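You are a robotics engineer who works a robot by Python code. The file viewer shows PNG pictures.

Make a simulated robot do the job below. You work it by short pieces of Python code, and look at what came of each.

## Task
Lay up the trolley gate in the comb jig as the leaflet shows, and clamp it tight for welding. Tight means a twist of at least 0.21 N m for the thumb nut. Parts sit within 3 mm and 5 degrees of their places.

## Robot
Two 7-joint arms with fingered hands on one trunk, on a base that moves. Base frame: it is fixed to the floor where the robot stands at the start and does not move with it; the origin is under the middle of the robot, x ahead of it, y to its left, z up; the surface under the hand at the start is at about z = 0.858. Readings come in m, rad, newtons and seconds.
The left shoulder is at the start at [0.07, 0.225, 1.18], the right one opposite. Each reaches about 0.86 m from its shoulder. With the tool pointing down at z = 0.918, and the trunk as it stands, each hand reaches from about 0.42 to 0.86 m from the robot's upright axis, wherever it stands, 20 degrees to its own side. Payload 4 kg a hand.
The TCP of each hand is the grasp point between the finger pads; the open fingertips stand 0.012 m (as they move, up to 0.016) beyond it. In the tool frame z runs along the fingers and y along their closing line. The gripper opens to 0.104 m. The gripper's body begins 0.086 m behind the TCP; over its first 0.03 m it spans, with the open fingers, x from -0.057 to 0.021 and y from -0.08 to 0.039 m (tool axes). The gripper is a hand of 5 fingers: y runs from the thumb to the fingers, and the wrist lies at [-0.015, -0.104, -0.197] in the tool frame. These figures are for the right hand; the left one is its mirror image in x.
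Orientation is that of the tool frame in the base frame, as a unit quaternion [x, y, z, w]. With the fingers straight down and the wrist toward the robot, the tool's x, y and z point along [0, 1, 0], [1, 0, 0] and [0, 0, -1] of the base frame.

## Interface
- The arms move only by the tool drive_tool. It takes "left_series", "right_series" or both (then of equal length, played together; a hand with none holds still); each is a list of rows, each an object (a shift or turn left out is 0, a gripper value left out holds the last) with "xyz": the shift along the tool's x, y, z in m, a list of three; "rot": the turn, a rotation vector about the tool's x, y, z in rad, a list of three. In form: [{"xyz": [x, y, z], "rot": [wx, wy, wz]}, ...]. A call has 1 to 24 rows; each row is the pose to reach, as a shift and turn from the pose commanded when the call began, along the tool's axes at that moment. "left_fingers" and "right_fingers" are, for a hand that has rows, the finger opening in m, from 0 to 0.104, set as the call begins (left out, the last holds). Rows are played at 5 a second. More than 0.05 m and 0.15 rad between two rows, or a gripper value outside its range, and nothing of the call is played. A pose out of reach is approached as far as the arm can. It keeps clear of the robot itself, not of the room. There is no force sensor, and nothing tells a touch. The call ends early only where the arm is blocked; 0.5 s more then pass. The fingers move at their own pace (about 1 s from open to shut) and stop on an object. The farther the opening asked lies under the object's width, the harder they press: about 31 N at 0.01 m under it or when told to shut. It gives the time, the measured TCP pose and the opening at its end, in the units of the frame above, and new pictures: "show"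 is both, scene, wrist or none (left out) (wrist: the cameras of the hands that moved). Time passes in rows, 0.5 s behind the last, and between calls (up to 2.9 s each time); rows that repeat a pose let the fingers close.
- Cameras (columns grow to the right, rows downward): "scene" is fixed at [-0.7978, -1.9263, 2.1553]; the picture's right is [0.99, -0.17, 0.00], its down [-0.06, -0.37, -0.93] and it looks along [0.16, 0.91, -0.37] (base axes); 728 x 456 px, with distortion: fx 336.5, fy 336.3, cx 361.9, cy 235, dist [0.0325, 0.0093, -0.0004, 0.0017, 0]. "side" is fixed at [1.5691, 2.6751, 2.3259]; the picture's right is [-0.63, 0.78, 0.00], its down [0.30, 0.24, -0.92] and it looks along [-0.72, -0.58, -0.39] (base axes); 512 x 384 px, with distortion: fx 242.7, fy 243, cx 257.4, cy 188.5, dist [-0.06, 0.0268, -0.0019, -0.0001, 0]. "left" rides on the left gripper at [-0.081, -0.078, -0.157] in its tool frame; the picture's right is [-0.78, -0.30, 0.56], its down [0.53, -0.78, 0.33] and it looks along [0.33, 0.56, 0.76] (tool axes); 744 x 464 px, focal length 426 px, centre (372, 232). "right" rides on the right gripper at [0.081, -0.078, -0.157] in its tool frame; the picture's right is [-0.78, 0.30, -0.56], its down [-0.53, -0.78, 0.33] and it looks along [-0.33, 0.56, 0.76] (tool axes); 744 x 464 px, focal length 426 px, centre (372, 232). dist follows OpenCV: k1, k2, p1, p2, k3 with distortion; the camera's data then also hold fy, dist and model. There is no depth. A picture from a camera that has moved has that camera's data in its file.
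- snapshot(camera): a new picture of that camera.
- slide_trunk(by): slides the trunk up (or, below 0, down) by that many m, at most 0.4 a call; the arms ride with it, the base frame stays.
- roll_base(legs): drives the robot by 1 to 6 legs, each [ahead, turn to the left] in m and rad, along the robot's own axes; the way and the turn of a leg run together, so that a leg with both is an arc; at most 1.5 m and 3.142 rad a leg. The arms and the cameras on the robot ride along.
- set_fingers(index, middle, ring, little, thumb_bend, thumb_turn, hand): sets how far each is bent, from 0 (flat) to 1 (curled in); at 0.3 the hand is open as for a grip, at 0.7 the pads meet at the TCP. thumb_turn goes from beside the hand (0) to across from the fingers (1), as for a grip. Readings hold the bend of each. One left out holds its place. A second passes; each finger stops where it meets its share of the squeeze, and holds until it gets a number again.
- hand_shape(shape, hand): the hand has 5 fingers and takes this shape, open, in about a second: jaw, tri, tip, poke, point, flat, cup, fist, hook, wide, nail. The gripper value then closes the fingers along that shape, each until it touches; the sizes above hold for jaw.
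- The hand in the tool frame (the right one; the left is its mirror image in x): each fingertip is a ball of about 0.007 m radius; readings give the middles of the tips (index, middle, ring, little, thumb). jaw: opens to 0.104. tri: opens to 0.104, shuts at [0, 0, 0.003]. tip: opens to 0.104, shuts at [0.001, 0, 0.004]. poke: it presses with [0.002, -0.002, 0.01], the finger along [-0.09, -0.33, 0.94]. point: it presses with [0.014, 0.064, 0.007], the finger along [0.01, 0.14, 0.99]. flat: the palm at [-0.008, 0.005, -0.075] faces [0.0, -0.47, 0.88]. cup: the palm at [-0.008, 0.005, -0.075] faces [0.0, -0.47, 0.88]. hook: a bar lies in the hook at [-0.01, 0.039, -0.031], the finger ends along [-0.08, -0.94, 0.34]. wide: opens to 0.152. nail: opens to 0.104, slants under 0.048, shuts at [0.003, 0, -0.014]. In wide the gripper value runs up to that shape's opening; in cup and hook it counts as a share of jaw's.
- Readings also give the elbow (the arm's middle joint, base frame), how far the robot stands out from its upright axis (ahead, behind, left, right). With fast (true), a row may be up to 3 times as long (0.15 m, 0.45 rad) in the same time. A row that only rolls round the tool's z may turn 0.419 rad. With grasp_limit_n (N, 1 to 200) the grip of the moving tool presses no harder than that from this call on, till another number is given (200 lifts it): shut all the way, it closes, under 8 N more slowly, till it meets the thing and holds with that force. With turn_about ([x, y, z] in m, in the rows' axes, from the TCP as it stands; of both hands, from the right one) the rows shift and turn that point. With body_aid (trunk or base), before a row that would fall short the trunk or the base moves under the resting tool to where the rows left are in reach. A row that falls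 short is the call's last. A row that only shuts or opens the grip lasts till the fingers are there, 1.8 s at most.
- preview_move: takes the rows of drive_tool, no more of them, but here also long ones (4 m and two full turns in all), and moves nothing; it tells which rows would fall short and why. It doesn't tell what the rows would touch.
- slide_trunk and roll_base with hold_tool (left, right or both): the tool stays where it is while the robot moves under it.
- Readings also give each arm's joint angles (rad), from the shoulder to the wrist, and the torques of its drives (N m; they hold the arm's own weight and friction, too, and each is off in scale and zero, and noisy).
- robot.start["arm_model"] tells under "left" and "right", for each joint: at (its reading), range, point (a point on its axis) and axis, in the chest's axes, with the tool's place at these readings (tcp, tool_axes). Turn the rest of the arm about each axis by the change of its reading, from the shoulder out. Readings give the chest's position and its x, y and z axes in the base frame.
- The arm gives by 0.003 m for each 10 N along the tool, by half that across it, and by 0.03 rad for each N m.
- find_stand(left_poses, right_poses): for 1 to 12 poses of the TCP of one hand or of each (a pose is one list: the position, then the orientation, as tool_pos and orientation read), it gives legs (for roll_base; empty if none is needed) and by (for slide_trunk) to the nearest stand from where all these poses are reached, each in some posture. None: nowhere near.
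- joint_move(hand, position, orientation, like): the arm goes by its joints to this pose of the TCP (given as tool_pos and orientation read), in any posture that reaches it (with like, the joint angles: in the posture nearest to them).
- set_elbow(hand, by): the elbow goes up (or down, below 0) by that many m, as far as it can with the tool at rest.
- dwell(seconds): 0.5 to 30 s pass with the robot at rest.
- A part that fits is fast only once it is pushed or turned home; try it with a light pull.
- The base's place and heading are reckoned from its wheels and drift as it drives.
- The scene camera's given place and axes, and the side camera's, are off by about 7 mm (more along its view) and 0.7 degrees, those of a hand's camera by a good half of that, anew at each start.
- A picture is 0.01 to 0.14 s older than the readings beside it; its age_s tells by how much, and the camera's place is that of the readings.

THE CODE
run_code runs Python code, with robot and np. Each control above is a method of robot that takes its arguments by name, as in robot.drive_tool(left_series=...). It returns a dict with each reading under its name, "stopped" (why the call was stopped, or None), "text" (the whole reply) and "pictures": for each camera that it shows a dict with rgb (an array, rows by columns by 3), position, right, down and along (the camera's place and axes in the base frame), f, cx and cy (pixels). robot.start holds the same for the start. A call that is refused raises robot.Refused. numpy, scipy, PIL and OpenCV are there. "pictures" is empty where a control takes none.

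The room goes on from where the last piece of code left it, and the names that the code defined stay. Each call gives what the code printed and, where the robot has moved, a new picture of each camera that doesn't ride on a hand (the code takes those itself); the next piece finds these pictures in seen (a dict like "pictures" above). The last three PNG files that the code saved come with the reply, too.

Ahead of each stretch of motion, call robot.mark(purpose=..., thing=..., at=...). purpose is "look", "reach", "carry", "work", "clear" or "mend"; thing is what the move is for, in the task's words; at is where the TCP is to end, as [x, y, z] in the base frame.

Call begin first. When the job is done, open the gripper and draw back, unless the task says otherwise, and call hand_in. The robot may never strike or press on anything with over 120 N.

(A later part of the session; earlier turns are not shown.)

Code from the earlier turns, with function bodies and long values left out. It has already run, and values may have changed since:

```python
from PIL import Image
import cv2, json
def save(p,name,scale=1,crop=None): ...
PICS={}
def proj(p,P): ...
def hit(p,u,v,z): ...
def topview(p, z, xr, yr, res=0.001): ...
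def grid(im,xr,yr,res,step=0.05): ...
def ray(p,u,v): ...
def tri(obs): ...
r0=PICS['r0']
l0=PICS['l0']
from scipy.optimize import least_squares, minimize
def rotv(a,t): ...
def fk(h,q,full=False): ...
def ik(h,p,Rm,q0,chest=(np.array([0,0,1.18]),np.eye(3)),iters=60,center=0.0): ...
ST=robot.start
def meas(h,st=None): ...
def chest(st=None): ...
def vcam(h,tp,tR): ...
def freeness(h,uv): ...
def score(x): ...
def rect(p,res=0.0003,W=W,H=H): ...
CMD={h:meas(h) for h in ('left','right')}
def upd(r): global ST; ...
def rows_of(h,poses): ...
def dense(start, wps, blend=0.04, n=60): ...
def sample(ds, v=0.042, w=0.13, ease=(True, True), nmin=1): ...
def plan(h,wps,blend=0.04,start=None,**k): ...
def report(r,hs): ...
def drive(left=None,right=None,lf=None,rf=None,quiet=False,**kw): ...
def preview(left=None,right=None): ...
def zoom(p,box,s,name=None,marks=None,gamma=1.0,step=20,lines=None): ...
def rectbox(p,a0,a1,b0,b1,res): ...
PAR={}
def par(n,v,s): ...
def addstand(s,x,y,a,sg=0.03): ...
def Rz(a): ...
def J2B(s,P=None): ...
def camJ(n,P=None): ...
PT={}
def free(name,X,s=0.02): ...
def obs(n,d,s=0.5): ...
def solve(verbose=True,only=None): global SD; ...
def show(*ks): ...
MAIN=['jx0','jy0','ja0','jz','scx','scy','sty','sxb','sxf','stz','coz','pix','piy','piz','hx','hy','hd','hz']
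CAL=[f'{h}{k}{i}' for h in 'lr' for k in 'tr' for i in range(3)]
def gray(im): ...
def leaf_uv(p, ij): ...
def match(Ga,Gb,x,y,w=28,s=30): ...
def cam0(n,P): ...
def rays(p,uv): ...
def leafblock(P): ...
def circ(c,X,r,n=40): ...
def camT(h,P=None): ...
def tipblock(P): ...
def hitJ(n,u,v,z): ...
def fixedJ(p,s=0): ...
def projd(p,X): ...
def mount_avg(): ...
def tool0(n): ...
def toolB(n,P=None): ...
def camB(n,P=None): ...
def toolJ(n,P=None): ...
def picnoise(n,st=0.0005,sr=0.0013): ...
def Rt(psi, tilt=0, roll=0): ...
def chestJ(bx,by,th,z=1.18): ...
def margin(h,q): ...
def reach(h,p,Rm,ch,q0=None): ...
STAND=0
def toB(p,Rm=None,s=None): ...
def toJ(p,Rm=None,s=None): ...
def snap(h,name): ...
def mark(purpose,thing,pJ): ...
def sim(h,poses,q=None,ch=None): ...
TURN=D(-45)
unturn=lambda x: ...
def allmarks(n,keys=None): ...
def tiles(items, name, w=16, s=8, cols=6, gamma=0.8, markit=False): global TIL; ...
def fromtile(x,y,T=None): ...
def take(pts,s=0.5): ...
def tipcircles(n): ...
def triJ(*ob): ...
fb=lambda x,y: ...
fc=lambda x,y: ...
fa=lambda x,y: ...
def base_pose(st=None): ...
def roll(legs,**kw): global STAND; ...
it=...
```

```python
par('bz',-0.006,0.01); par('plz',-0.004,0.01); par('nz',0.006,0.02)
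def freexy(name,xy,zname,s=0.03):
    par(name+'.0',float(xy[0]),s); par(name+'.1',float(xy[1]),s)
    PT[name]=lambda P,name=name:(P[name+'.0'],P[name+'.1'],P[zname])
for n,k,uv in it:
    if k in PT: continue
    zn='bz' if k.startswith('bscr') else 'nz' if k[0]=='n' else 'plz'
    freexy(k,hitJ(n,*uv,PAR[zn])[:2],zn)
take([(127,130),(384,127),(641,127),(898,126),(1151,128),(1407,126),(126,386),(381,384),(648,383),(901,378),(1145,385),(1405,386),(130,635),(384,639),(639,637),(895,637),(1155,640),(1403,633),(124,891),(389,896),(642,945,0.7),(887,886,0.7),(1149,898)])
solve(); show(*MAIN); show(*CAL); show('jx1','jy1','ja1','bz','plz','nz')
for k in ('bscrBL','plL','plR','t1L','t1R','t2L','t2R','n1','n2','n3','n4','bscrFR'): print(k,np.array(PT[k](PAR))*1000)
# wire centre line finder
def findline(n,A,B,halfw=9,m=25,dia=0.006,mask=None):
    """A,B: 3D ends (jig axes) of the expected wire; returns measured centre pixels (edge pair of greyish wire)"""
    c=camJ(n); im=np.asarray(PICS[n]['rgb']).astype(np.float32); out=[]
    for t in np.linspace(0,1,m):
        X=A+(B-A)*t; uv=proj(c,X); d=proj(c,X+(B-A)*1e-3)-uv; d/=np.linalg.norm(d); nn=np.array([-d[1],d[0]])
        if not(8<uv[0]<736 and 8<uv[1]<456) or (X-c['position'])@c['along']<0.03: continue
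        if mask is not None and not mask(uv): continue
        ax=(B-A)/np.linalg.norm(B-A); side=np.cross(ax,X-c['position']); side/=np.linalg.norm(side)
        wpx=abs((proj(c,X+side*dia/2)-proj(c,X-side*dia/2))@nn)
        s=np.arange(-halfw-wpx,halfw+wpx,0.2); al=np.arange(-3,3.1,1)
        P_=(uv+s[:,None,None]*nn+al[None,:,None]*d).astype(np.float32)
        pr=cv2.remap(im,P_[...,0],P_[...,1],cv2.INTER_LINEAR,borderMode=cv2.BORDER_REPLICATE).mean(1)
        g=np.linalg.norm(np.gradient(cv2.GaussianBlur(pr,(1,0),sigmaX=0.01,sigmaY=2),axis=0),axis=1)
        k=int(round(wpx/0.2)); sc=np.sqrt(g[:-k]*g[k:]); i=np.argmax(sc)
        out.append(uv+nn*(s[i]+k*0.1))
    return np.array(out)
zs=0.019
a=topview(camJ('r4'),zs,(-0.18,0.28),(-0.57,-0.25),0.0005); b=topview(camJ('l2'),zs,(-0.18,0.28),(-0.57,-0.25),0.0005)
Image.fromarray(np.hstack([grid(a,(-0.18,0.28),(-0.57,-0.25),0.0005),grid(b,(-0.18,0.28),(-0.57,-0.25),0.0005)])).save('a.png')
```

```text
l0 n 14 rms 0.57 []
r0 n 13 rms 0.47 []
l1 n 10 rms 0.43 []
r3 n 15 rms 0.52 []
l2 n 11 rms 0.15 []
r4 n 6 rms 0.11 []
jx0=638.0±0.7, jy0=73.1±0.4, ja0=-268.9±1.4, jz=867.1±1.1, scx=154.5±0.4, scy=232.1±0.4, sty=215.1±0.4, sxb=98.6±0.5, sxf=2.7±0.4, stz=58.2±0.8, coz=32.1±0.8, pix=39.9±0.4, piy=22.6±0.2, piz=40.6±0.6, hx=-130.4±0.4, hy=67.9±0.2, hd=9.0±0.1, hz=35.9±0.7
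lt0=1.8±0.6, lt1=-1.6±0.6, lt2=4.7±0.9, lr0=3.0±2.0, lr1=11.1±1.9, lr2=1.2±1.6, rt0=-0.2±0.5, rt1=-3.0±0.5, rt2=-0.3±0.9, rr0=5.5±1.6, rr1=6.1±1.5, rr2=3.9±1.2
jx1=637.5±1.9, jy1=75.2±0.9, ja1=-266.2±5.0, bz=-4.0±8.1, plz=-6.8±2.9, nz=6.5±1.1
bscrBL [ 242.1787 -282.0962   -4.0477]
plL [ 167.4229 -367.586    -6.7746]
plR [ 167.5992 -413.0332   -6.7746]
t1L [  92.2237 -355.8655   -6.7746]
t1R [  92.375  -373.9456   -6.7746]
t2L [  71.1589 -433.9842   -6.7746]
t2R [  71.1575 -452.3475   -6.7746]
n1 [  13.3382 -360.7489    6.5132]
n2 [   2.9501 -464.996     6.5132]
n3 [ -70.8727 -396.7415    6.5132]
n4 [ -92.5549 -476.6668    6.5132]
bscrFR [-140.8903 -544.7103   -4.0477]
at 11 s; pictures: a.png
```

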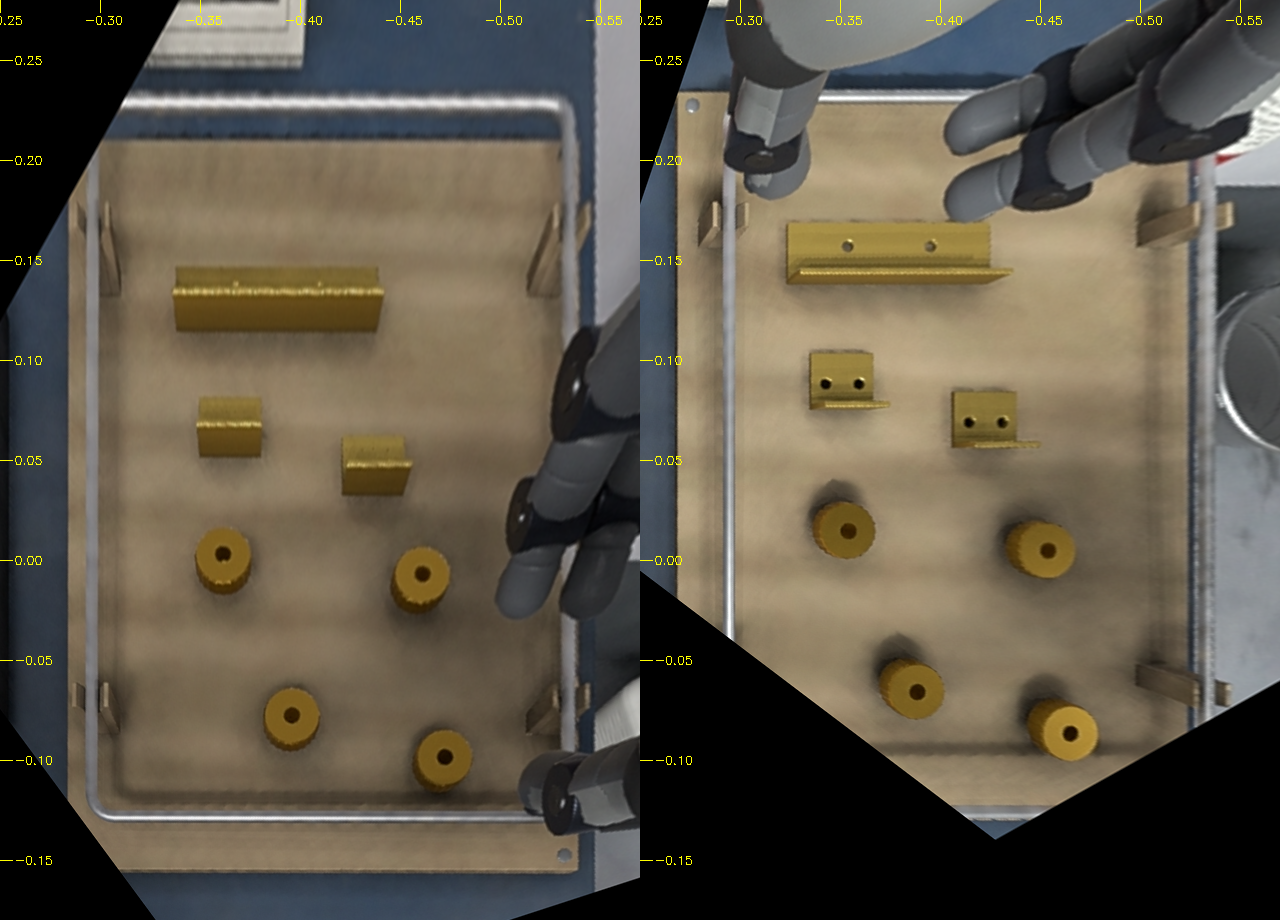

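```python
def handmask(h,m=8):
    poly={'right':[(725,560),(760,480),(850,390),(990,370),(1040,335),(1200,380),(1562,600),(1562,974),(880,974),(690,850),(680,750),(780,760),(830,700),(790,620)],
          'left':[(815,560),(780,460),(690,375),(540,350),(480,312),(330,360),(0,600),(0,974),(680,974),(850,860),(865,745),(760,755),(700,690),(750,620)]}[h]
    poly=np.array(poly,np.float32)/2.1
    return lambda uv: cv2.pointPolygonTest(poly,(float(uv[0]),float(uv[1])),True)<-m
def linedist(c,uv,A,B):
    # signed pixel distance of uv from the projected line AB
    n_=np.cross(A-c['position'],B-c['position']); l=np.array([n_@c['right'],n_@c['down'],n_@c['along']])
    return ((uv[:,0]-c['cx'])*l[0]+(uv[:,1]-c['cy'])*l[1]+c['f']*l[2])/np.hypot(l[0],l[1])
def frame_sides(x):  # centre x,y,z,yaw -> left, right, near, far sides on the board
    C=np.array(x[:3]); Rm=Rz(x[3]); f=lambda a,b:C+Rm@[a,b,0]
    return [(f(-.16,.12),f(.16,.12)),(f(-.16,-.12),f(.16,-.12)),(f(-.18,-.1),f(-.18,.1)),(f(.18,-.1),f(.18,.1))]
xf=np.array([0.0515,-0.4155,0.019,0])
FL=[]
for n in ('r4','l2'):
    for i,(A,B) in enumerate(frame_sides(xf)):
        uv=findline(n,A,B,halfw=4,mask=handmask(PICS[n]['hand']))
        if len(uv): FL.append((n,i,uv))
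rf_=lambda x:np.concatenate([linedist(camJ(n),uv,*frame_sides(x)[i]) for n,i,uv in FL])
s=least_squares(rf_,xf,loss='soft_l1',f_scale=0.5,x_scale=0.001); xf=s.x; print(xf,np.median(np.abs(s.fun)))
for n,i,uv in FL: print(n,i,len(uv),np.median(linedist(camJ(n),uv,*frame_sides(xf)[i])).round(2))
for n,f in (('l2','a.png'),('r4','b.png')): zoom(PICS[n],(300,0,744,464) if n=='l2' else (0,0,444,464),2.4,f,marks=np.vstack([uv for m,i,uv in FL if m==n]),gamma=0.8,step=50)
print(triJ(('l2',(415.5,384.5)),('r4',(251.5,14))),triJ(('l2',(422,404)),('r4',(238,4))))
for z in (0.022,0.026,0.03): print(z,[ (hitJ('l2',*uv,z)*1000).round(1) for uv in ((415.5,384.5),(430,378),(422,404.5),(437,398))])
```

```text
[ 0.0558 -0.4151  0.0164 -0.0032] 0.4465866130361057
r4 0 22 -0.0
r4 1 10 5.72
r4 2 24 0.13
r4 3 23 -1.0
l2 0 16 -0.07
l2 1 20 -0.26
l2 2 2 -5.52
[ 178.8 -303.3   18.7    0.7] [ 178.5 -288.6   18.6    0.1]
0.022 [array([ 176.8, -301.5,   22. ]), array([ 164.5, -300.8,   22. ]), array([ 176.9, -287.2,   22. ]), array([ 164.6, -286.6,   22. ])]
0.026 [array([ 174.9, -300. ,   26. ]), array([ 162.8, -299.4,   26. ]), array([ 175. , -285.9,   26. ]), array([ 162.9, -285.3,   26. ])]
0.03 [array([ 173. , -298.6,   30. ]), array([ 161.1, -297.9,   30. ]), array([ 173.1, -284.7,   30. ]), array([ 161.2, -284.1,   30. ])]
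at 11 s; pictures: a.png, b.png
```

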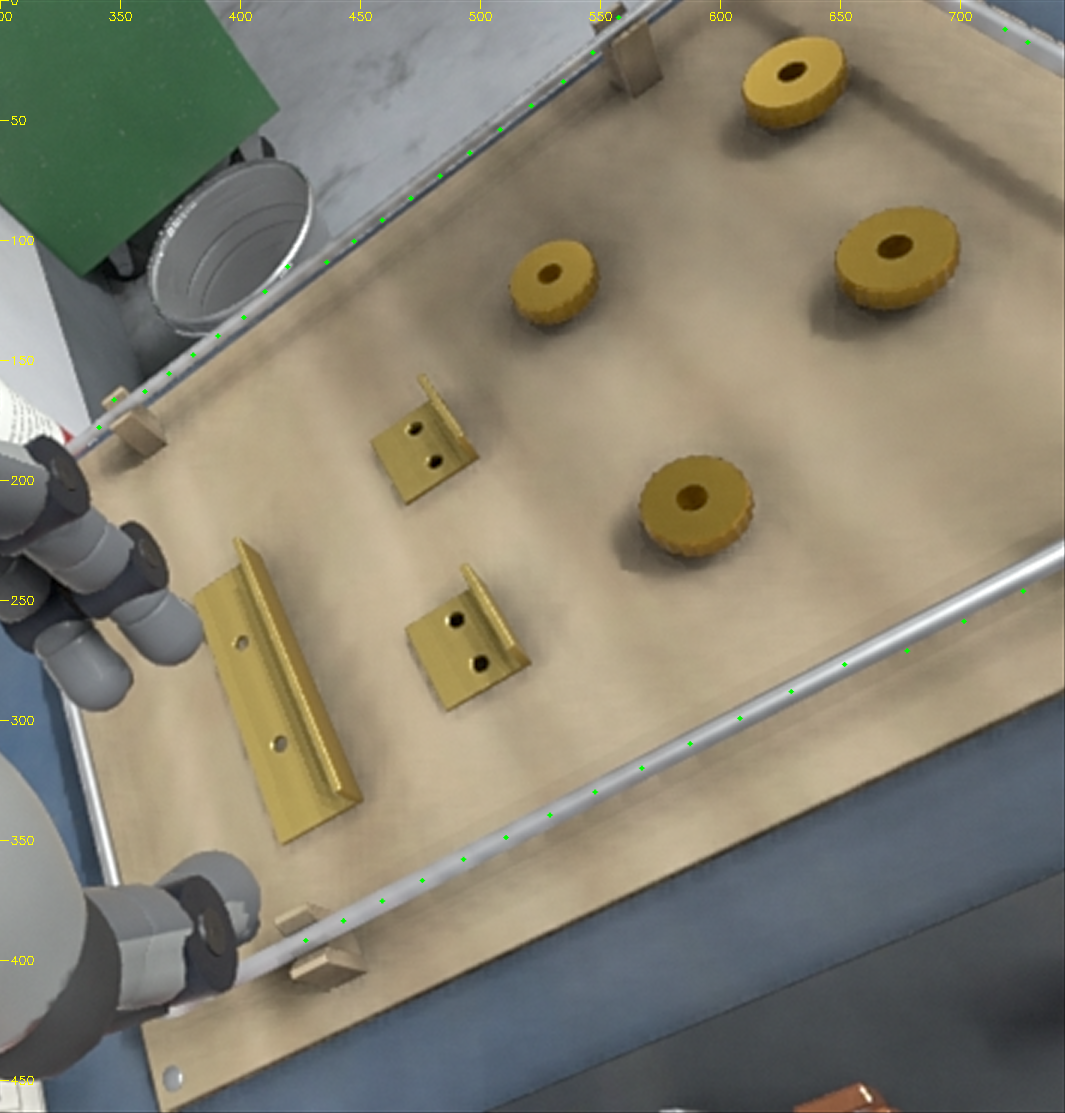

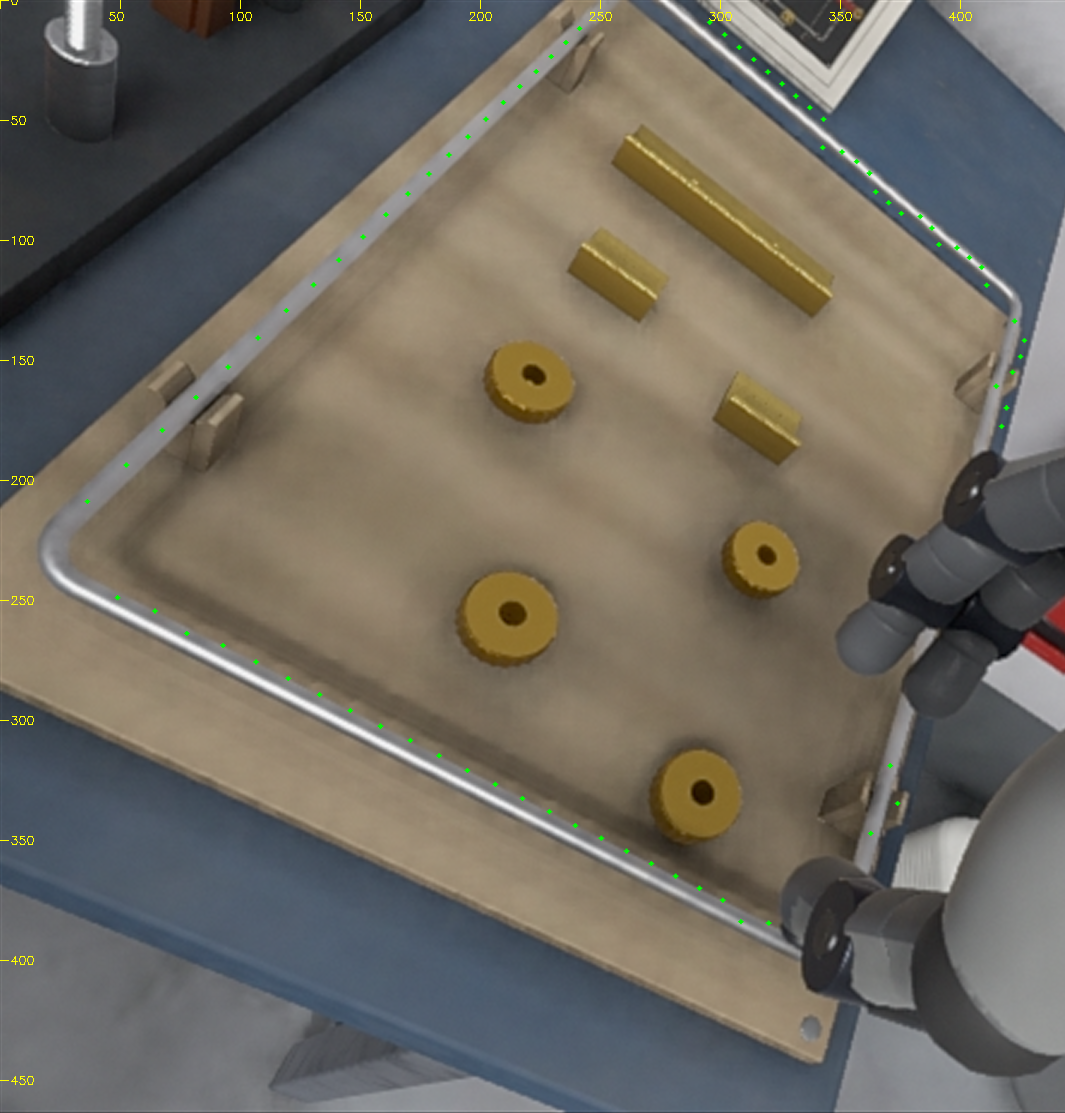

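```python
def findline(n,A,B,halfw=6,m=25,dia=0.006,mask=None,T=22,cam=None):
    c=cam or camJ(n); im=np.asarray(PICS[n]['rgb']).astype(np.float32); out=[]
    for t in np.linspace(0,1,m):
        X=A+(B-A)*t; uv=proj(c,X); d=proj(c,X+(B-A)*1e-3)-uv; d/=np.linalg.norm(d); nn=np.array([-d[1],d[0]])
        if not(6<uv[0]<738 and 6<uv[1]<458) or (X-c['position'])@c['along']<0.03: continue
        if mask is not None and not mask(uv): continue
        ax=(B-A)/np.linalg.norm(B-A); side=np.cross(ax,X-c['position']); side/=np.linalg.norm(side)
        w=abs((proj(c,X+side*dia/2)-proj(c,X-side*dia/2))@nn)
        s=np.arange(-halfw-w/2-6,halfw+w/2+6,0.2); al=np.arange(-2,2.1,1)
        P_=(uv+s[:,None,None]*nn+al[None,:,None]*d).astype(np.float32)
        pr=cv2.remap(im,P_[...,0],P_[...,1],cv2.INTER_LINEAR,borderMode=cv2.BORDER_REPLICATE).mean(1)
        k=int(round(w/0.4)); best=(-1e9,0)
        for i in range(k+22,len(s)-k-22):
            bl=pr[i-k-18:i-k-8].mean(0); br=pr[i+k+8:i+k+18].mean(0)
            dl=np.minimum(np.linalg.norm(pr[i-k-18:i+1]-bl,axis=1)/T,1); dr=np.minimum(np.linalg.norm(pr[i:i+k+19]-br,axis=1)/T,1)
            ins=pr[i-k:i+k+1].mean(0); neutral=1.0 if abs(ins[0]-ins[2])<0.22*ins.mean()+4 and ins.mean()>55 else 0.3
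            sc=(dl[18:].sum()+dr[:k+1].sum())*neutral/(2*k+2)-0.6*(dl[:18].sum()+dr[k+1:].sum())/(k+18)
            if sc>best[0]: best=(sc,i)
        if best[0]<0.6: continue
        i=best[1]
        # refine: half-level crossing at each edge, against the plateau just inside
        e=[]
        for sg in (-1,1):
            bg=pr[i+sg*(k+13)-5:i+sg*(k+13)+5].mean(0)
            idx=i+sg*np.arange(max(k-9,0),k+12); dd=np.linalg.norm(pr[idx]-bg,axis=1)
            lvl=0.5*min(dd[:5].mean(),max(dd[3:8].mean(),T)*1.3)
            j=np.where(dd>lvl)[0]; e.append(s[idx[j.max()]] if len(j) else s[i+sg*k])
        out.append(uv+nn*np.mean(e))
    return np.array(out).reshape(-1,2)
xf=np.array([0.0525,-0.4155,0.017,0])
FL=[]
for n in ('r4','l2'):
    for i,(A,B) in enumerate(frame_sides(xf)):
        uv=findline(n,A,B,halfw=4,mask=handmask(PICS[n]['hand']))
        if len(uv): FL.append((n,i,uv))
s=least_squares(rf_,xf,loss='soft_l1',f_scale=0.5,x_scale=0.001); xf=s.x; print(xf,np.median(np.abs(s.fun)))
for n,i,uv in FL: print(n,i,len(uv),np.median(linedist(camJ(n),uv,*frame_sides(xf)[i])).round(2))
for n,f in (('l2','a.png'),('r4','b.png')): zoom(PICS[n],(300,0,744,464) if n=='l2' else (0,0,444,464),2.4,f,marks=np.vstack([uv for m,i,uv in FL if m==n]),gamma=0.8,step=50)
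```

```text
[ 0.0526 -0.4151  0.0163 -0.0025] 0.16312686110432603
r4 0 23 -0.02
r4 1 9 0.65
r4 2 24 -0.01
r4 3 24 0.2
l2 0 16 0.03
l2 1 20 -2.84
l2 2 3 -0.37
at 11 s; pictures: a.png, b.png
```

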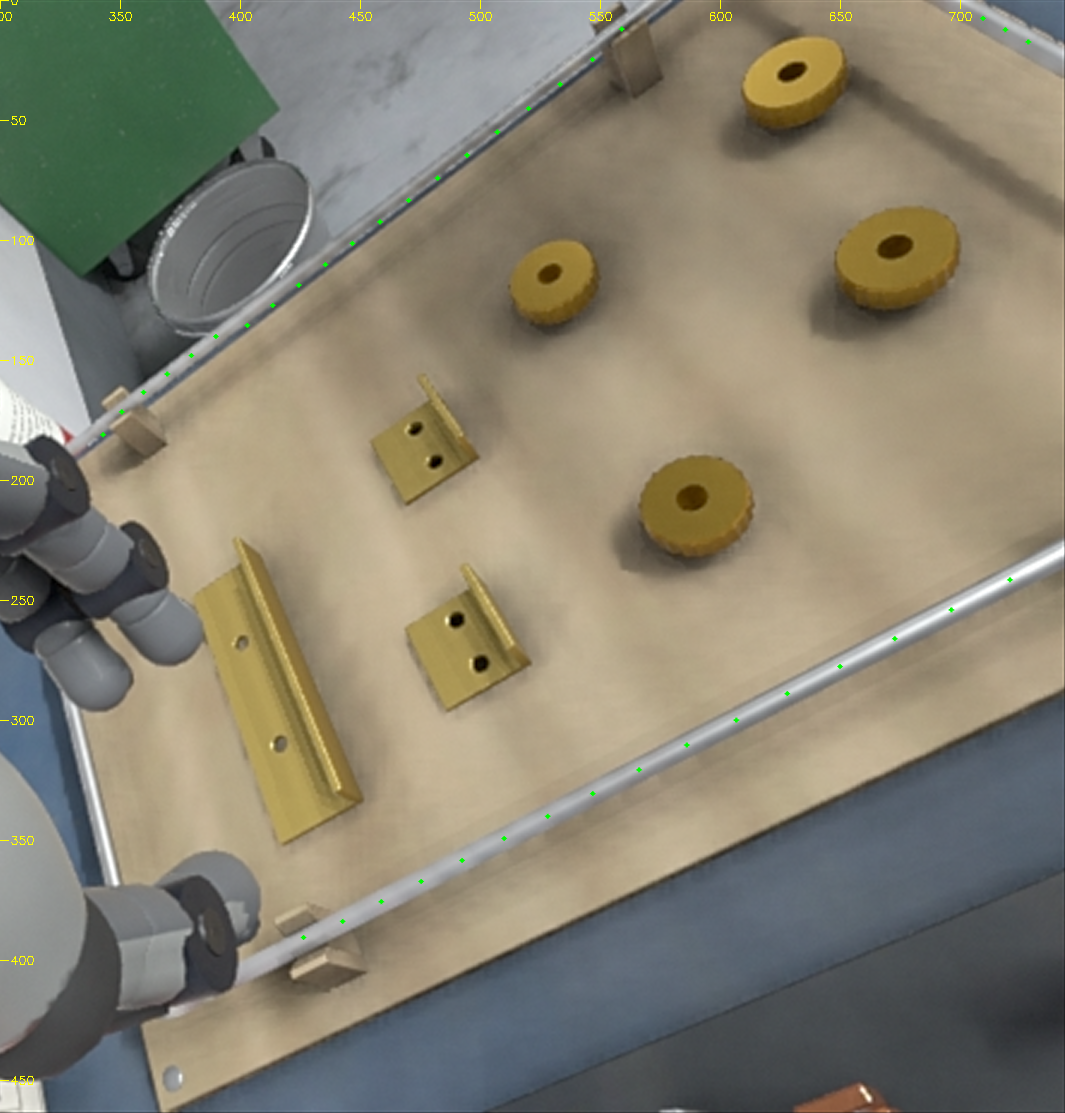

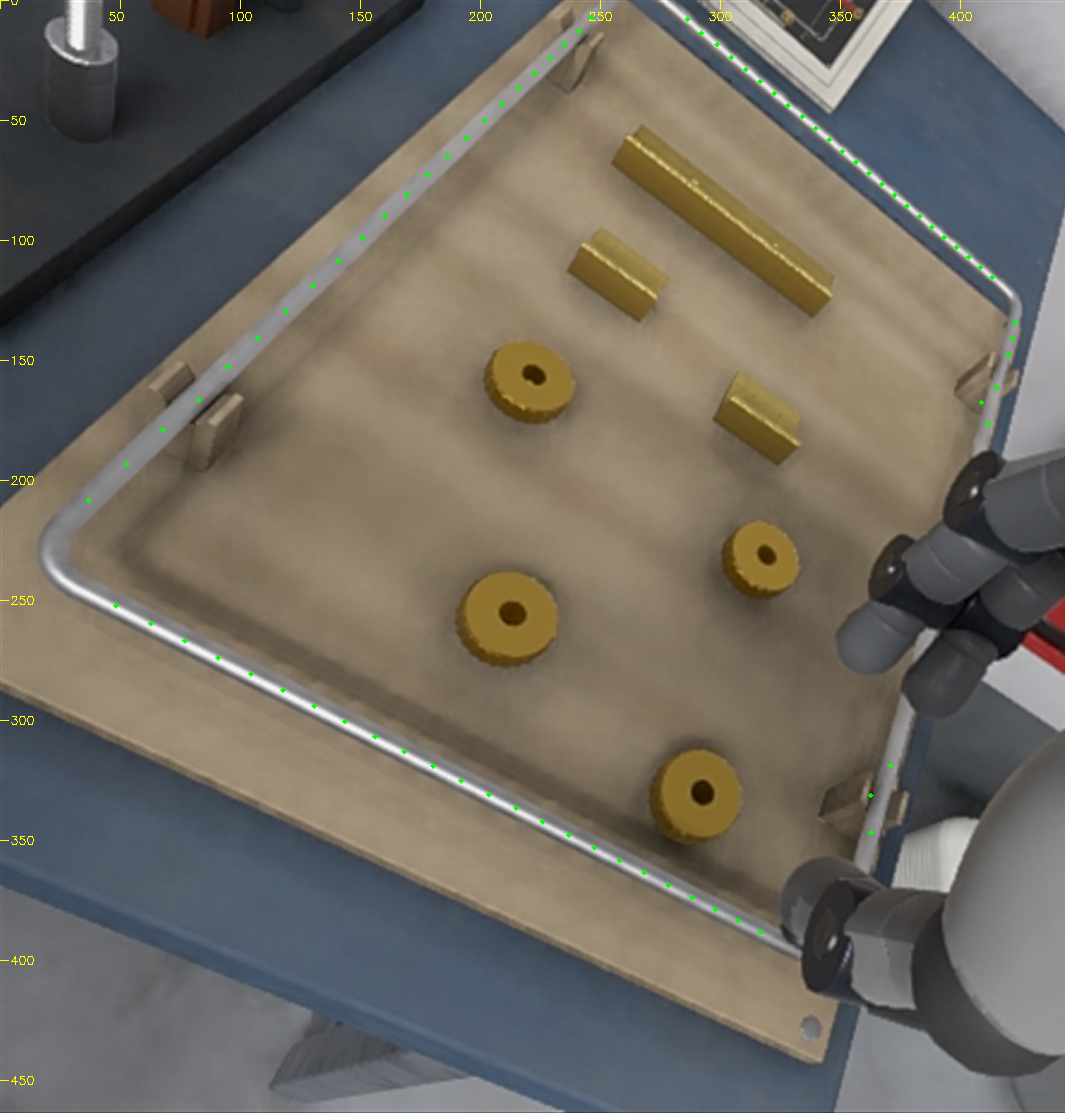

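```python
def sync(h,n=None):
    CMD[h]=toolB(n) if n else meas(h)
def go(left=None,right=None,blend=0.04,v=0.042,w=0.13,ease=(True,True),nmin=1,hold=0,check=True,**kw):
    # waypoints in jig axes: lists of (p,R)
    hs=[h for h,x in (('left',left),('right',right)) if x is not None]
    W_={'left':left,'right':right}
    ds=[dense(CMD[h],[toB(p,Rm) for p,Rm in W_[h]],blend) for h in hs]
    if len(ds)==2 and len(ds[0])!=len(ds[1]):
        N=max(map(len,ds)); ds=[[d[int(round(i))] for i in np.linspace(0,len(d)-1,N)] for d in ds]
    ps=dict(zip(hs,sample(ds,v=v,w=w,ease=ease,nmin=nmin)))
    for h in hs: ps[h]+= [ps[h][-1]]*hold
    if check and len(ps[hs[0]])<=24:
        t=preview(**ps)
        if not t.startswith('every row is in reach'): print(t); raise RuntimeError('preview')
    return drive(**ps,**kw)
def posJ(h): return toJ(*meas(h))
sync('left','l2'); sync('right','r4')
FC=np.array(xf[:3]); FR_=Rz(xf[3])
gL=FC+FR_@[0.0955,0.12,0.002]; gR=FC+FR_@[-0.18,-0.042,0.002]
RL_=Rt(-90+np.degrees(xf[3])); RR_=Rt(np.degrees(xf[3]))
up=np.array([0,0,1.])
mark('reach','frame',gL)
go(left=[(gL+0.03*up,RL_)],right=[(gR+0.03*up,RR_)],lf=0.02,rf=0.02)
l3=snap('left','l3'); r5=snap('right','r5')
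for n in ('l3','r5'):
    print(n,toolJ(n)[0]*1000); 
print(gL*1000,gR*1000)
def sidelines(n,segs):
    c=camJ(n); out=[]
    for A,B in segs:
        X=A+(B-A)*np.linspace(0,1,30)[:,None]; X=X[(X-c['position'])@c['along']>0.03]
        if len(X)>1: out.append(proj(c,X))
    return out
for n,f in (('l3','a.png'),('r5','b.png')): zoom(PICS[n],(0,0,744,464),2.1,f,marks=list(allmarks(n).values()),lines=sidelines(n,frame_sides(xf)),gamma=0.8,step=50)
```

```text
left t 12.6 pos [ 0.7041 -0.2473  0.9154] err mm [ 1.1  1.5 -0. ] rot err [ 0.003  0.006 -0.002] gap 0.0192 q [1.126, 0.606, -0.665, 0.827, 1.428, -1.424, -1.059] stopped None
right t 12.6 pos [ 0.3957 -0.3298  0.9157] err mm [1.4 2.  0.3] rot err [-0.002  0.003  0.005] gap 0.02 q [0.962, 0.265, -1.084, 1.84, 0.597, -1.496, 0.719] stopped None
l3 [ 149.2616 -294.0835   48.1115]
r5 [-126.4468 -454.5132   48.4048]
[ 148.4277 -295.3766   18.3114] [-127.4766 -456.687    18.3114]
at 13 s; pictures: scene, side, a.png, b.png
```

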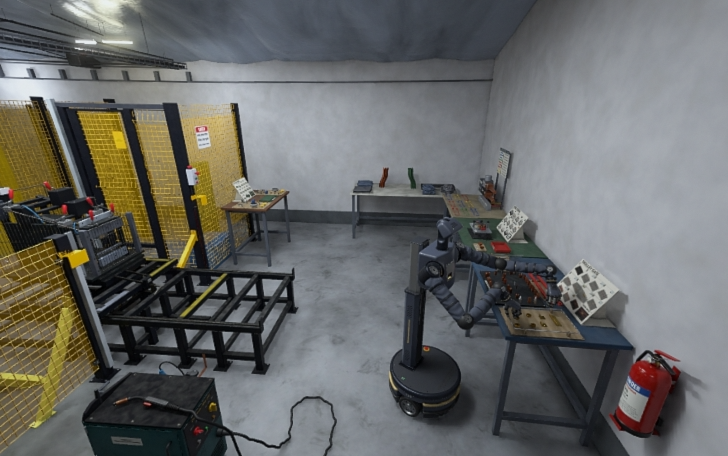

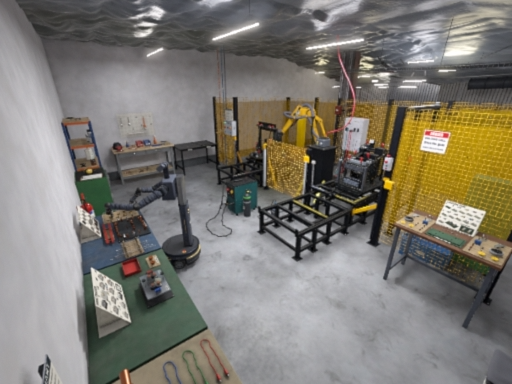

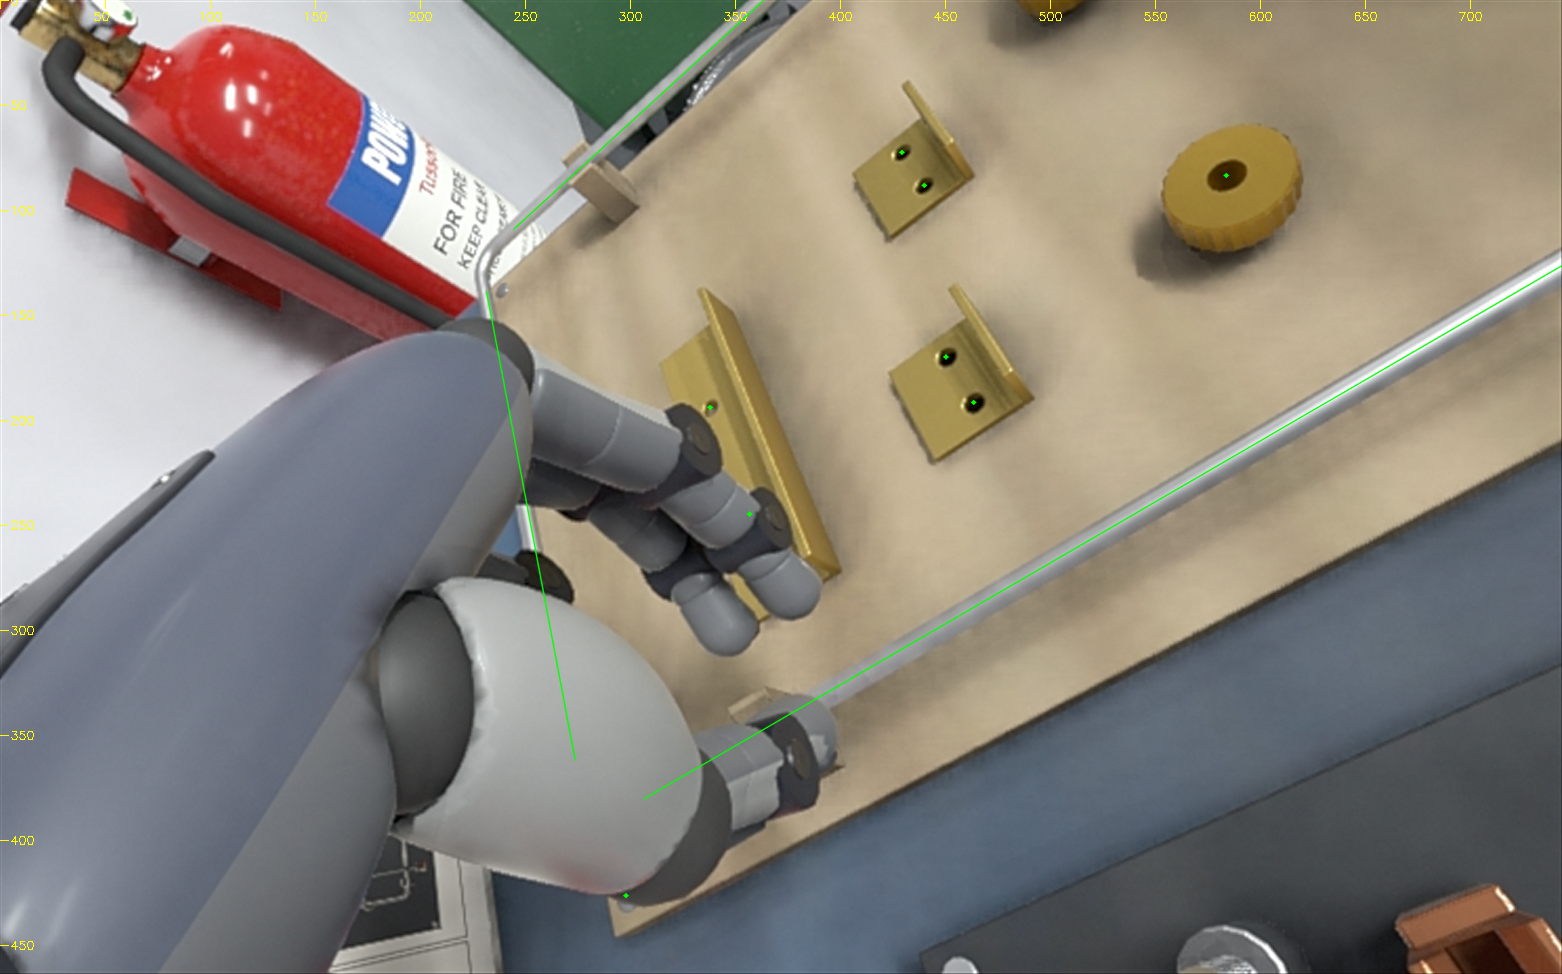

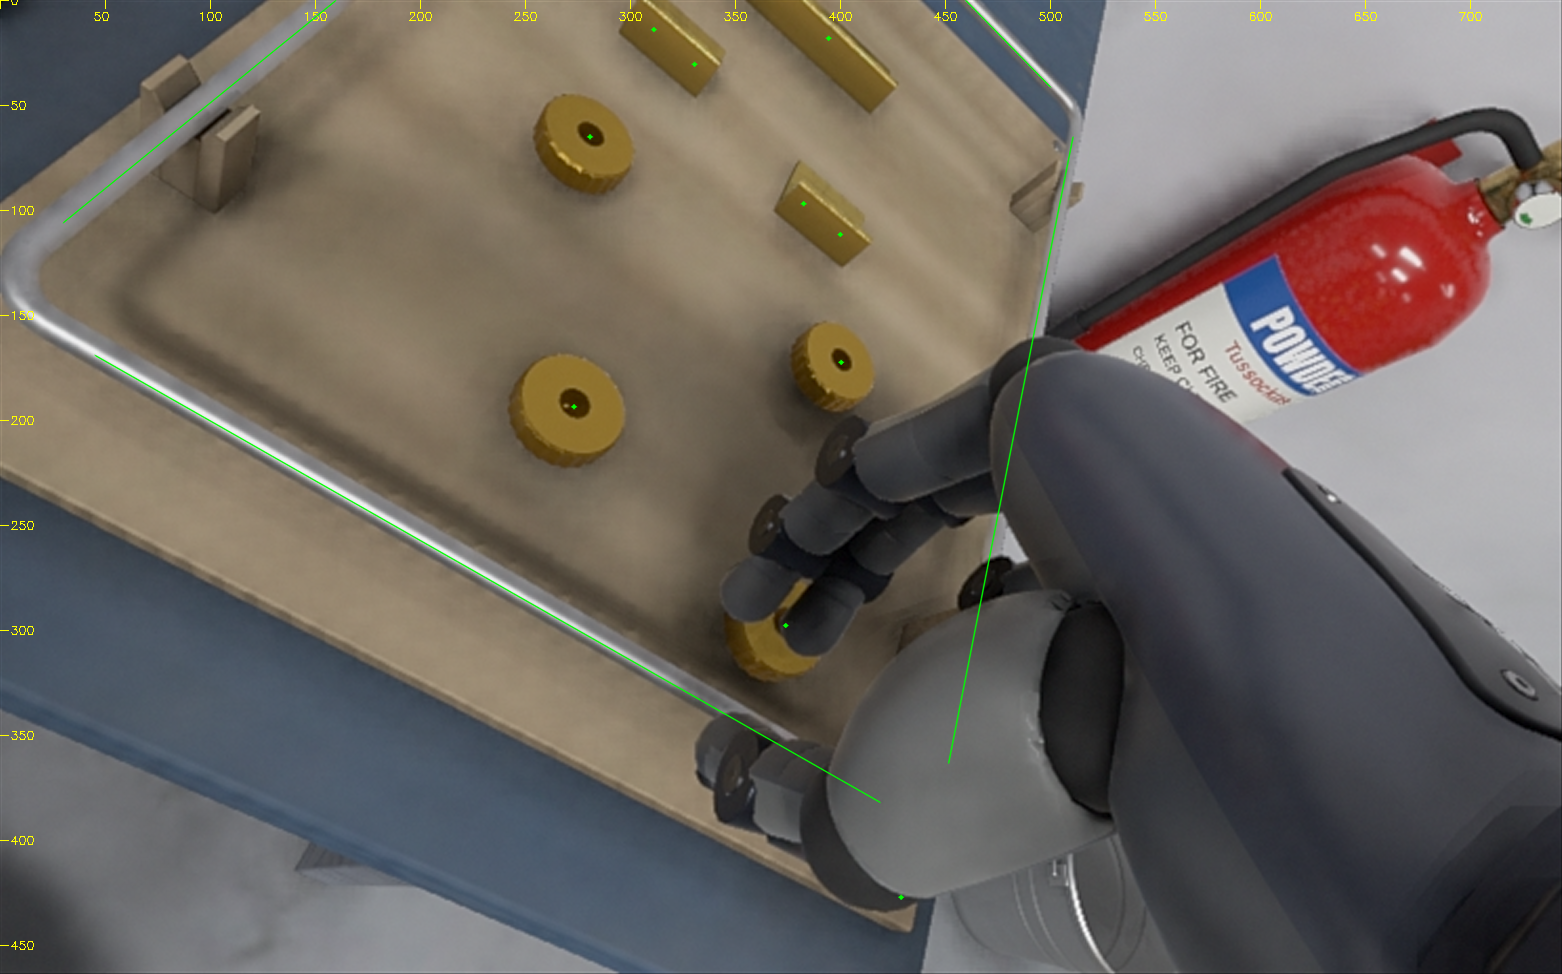

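```python
sync('left','l3'); sync('right','r5')
go(left=[(gL,RL_)],right=[(gR,RR_)],v=0.015)
def grip(lf=None,rf=None,n=1,**kw):
    return drive(left=[CMD['left']]*n if lf is not None else None,right=[CMD['right']]*n if rf is not None else None,lf=lf,rf=rf,**kw)
grip(lf=0,rf=0)
for h in ('left','right'): print(ST[h+'_fingertips'],ST[h+'_bend'],ST[h+'_joint torques'])
l4=snap('left','l4'); r6=snap('right','r6')
a=zoom(l4,(280,200,520,400),3.3,gamma=0.8,lines=sidelines('l4',frame_sides(xf))); b=zoom(r6,(224,200,464,400),3.3,gamma=0.8,lines=sidelines('r6',frame_sides(xf)))
Image.fromarray(np.hstack([a,b])).save('a.png')
```

```text
left t 13.9 pos [ 0.7021 -0.249   0.8872] err mm [-0.9 -0.2  1.8] rot err [ 0.001 -0.006  0.006] gap 0.0198 q [1.073, 0.597, -0.66, 0.827, 1.417, -1.37, -1.08] stopped None
right t 13.9 pos [ 0.392  -0.332   0.8854] err mm [-2.3 -0.2 -0. ] rot err [-0.001  0.002 -0.002] gap 0.0202 q [0.909, 0.283, -1.11, 1.822, 0.546, -1.436, 0.721] stopped None
left t 15.6 pos [ 0.7023 -0.248   0.885 ] err mm [-0.7  0.8 -0.4] rot err [ 0.001 -0.006  0.006] gap 0.0014 q [1.073, 0.597, -0.66, 0.824, 1.417, -1.37, -1.082] stopped None
right t 15.6 pos [ 0.3921 -0.3318  0.8852] err mm [-2.2  0.  -0.2] rot err [-0.002  0.003 -0.002] gap 0.0019 q [0.909, 0.283, -1.11, 1.822, 0.546, -1.436, 0.721] stopped None
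[[-0.0106, 0.0028, 0.0014], [0.0085, 0.0024, 0.0005], [0.0252, -0.0064, -0.0602], [0.0356, -0.0072, -0.0664], [-0.0017, 0.001, -0.0007]] [0.71, 0.72, 0.98, 0.99, 0.71, 1.0] [19.91, 2.79, 4.65, 4.75, 1.02, 0.37, 0.07]
[[0.0091, 0.0037, 0.0035], [-0.0097, -0.0004, -0.0008], [-0.0246, -0.0073, -0.0596], [-0.0361, -0.0076, -0.0655], [0.0006, 0.0026, -0.0016]] [0.71, 0.73, 0.98, 0.99, 0.71, 1.0] [16.76, -1.74, 6.42, 3.34, -0.34, 0.87, -0.31]
at 16 s; pictures: scene, side, a.png
```

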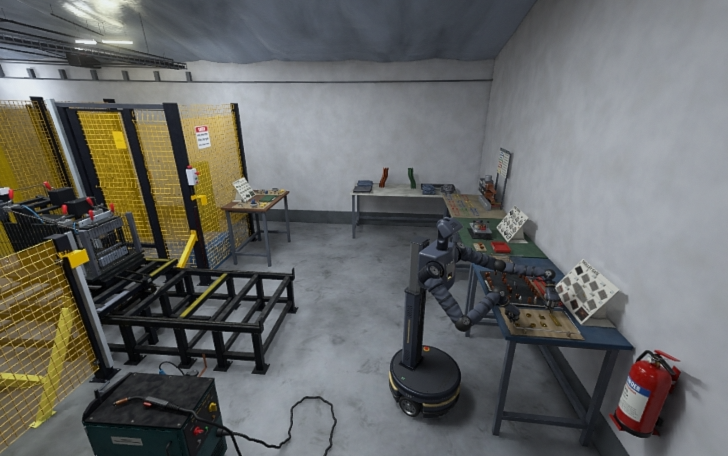

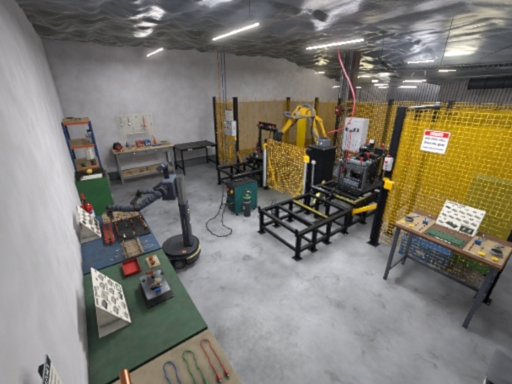

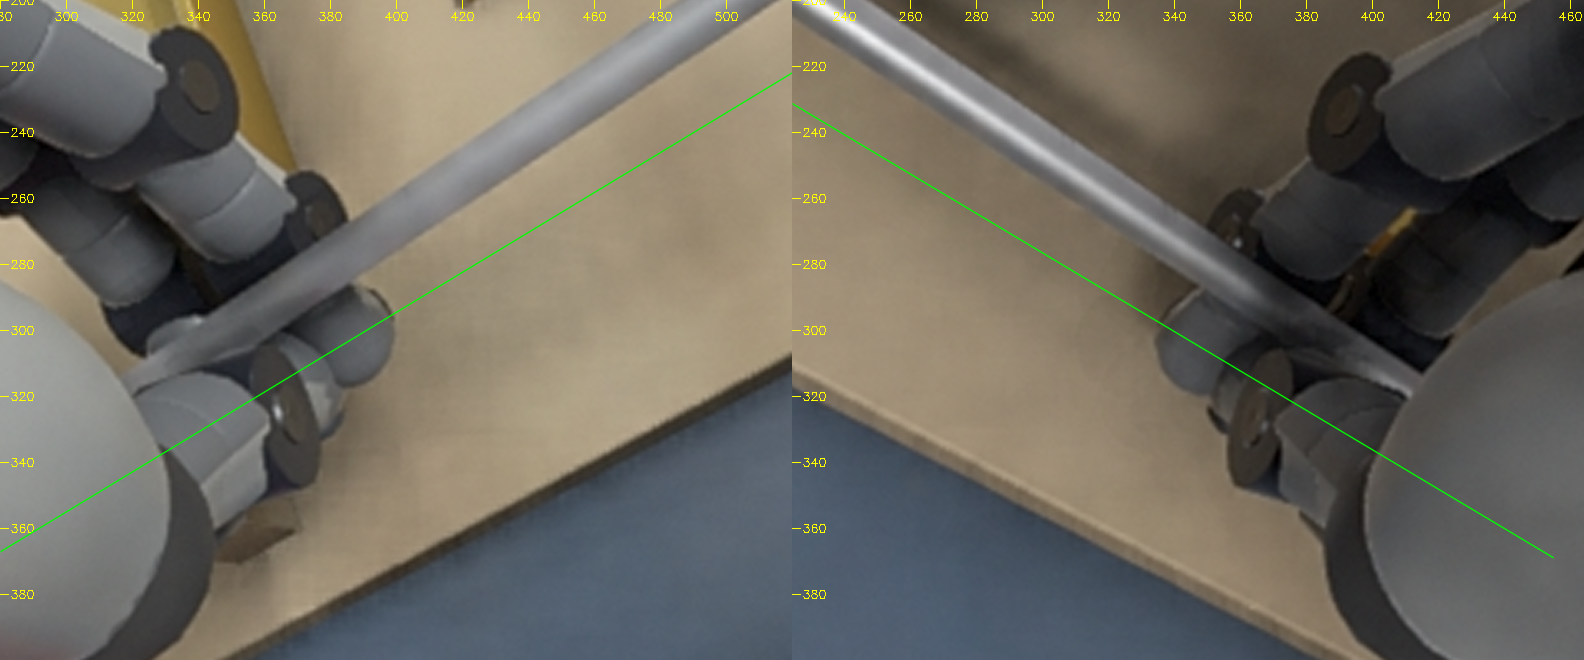

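```python
for n,f in (('l4','a.png'),('r6','b.png')): zoom(PICS[n],(0,0,744,464),2.1,f,lines=sidelines(n,frame_sides(xf)),gamma=0.8,step=50)
```

```text
at 16 s; pictures: a.png, b.png
```

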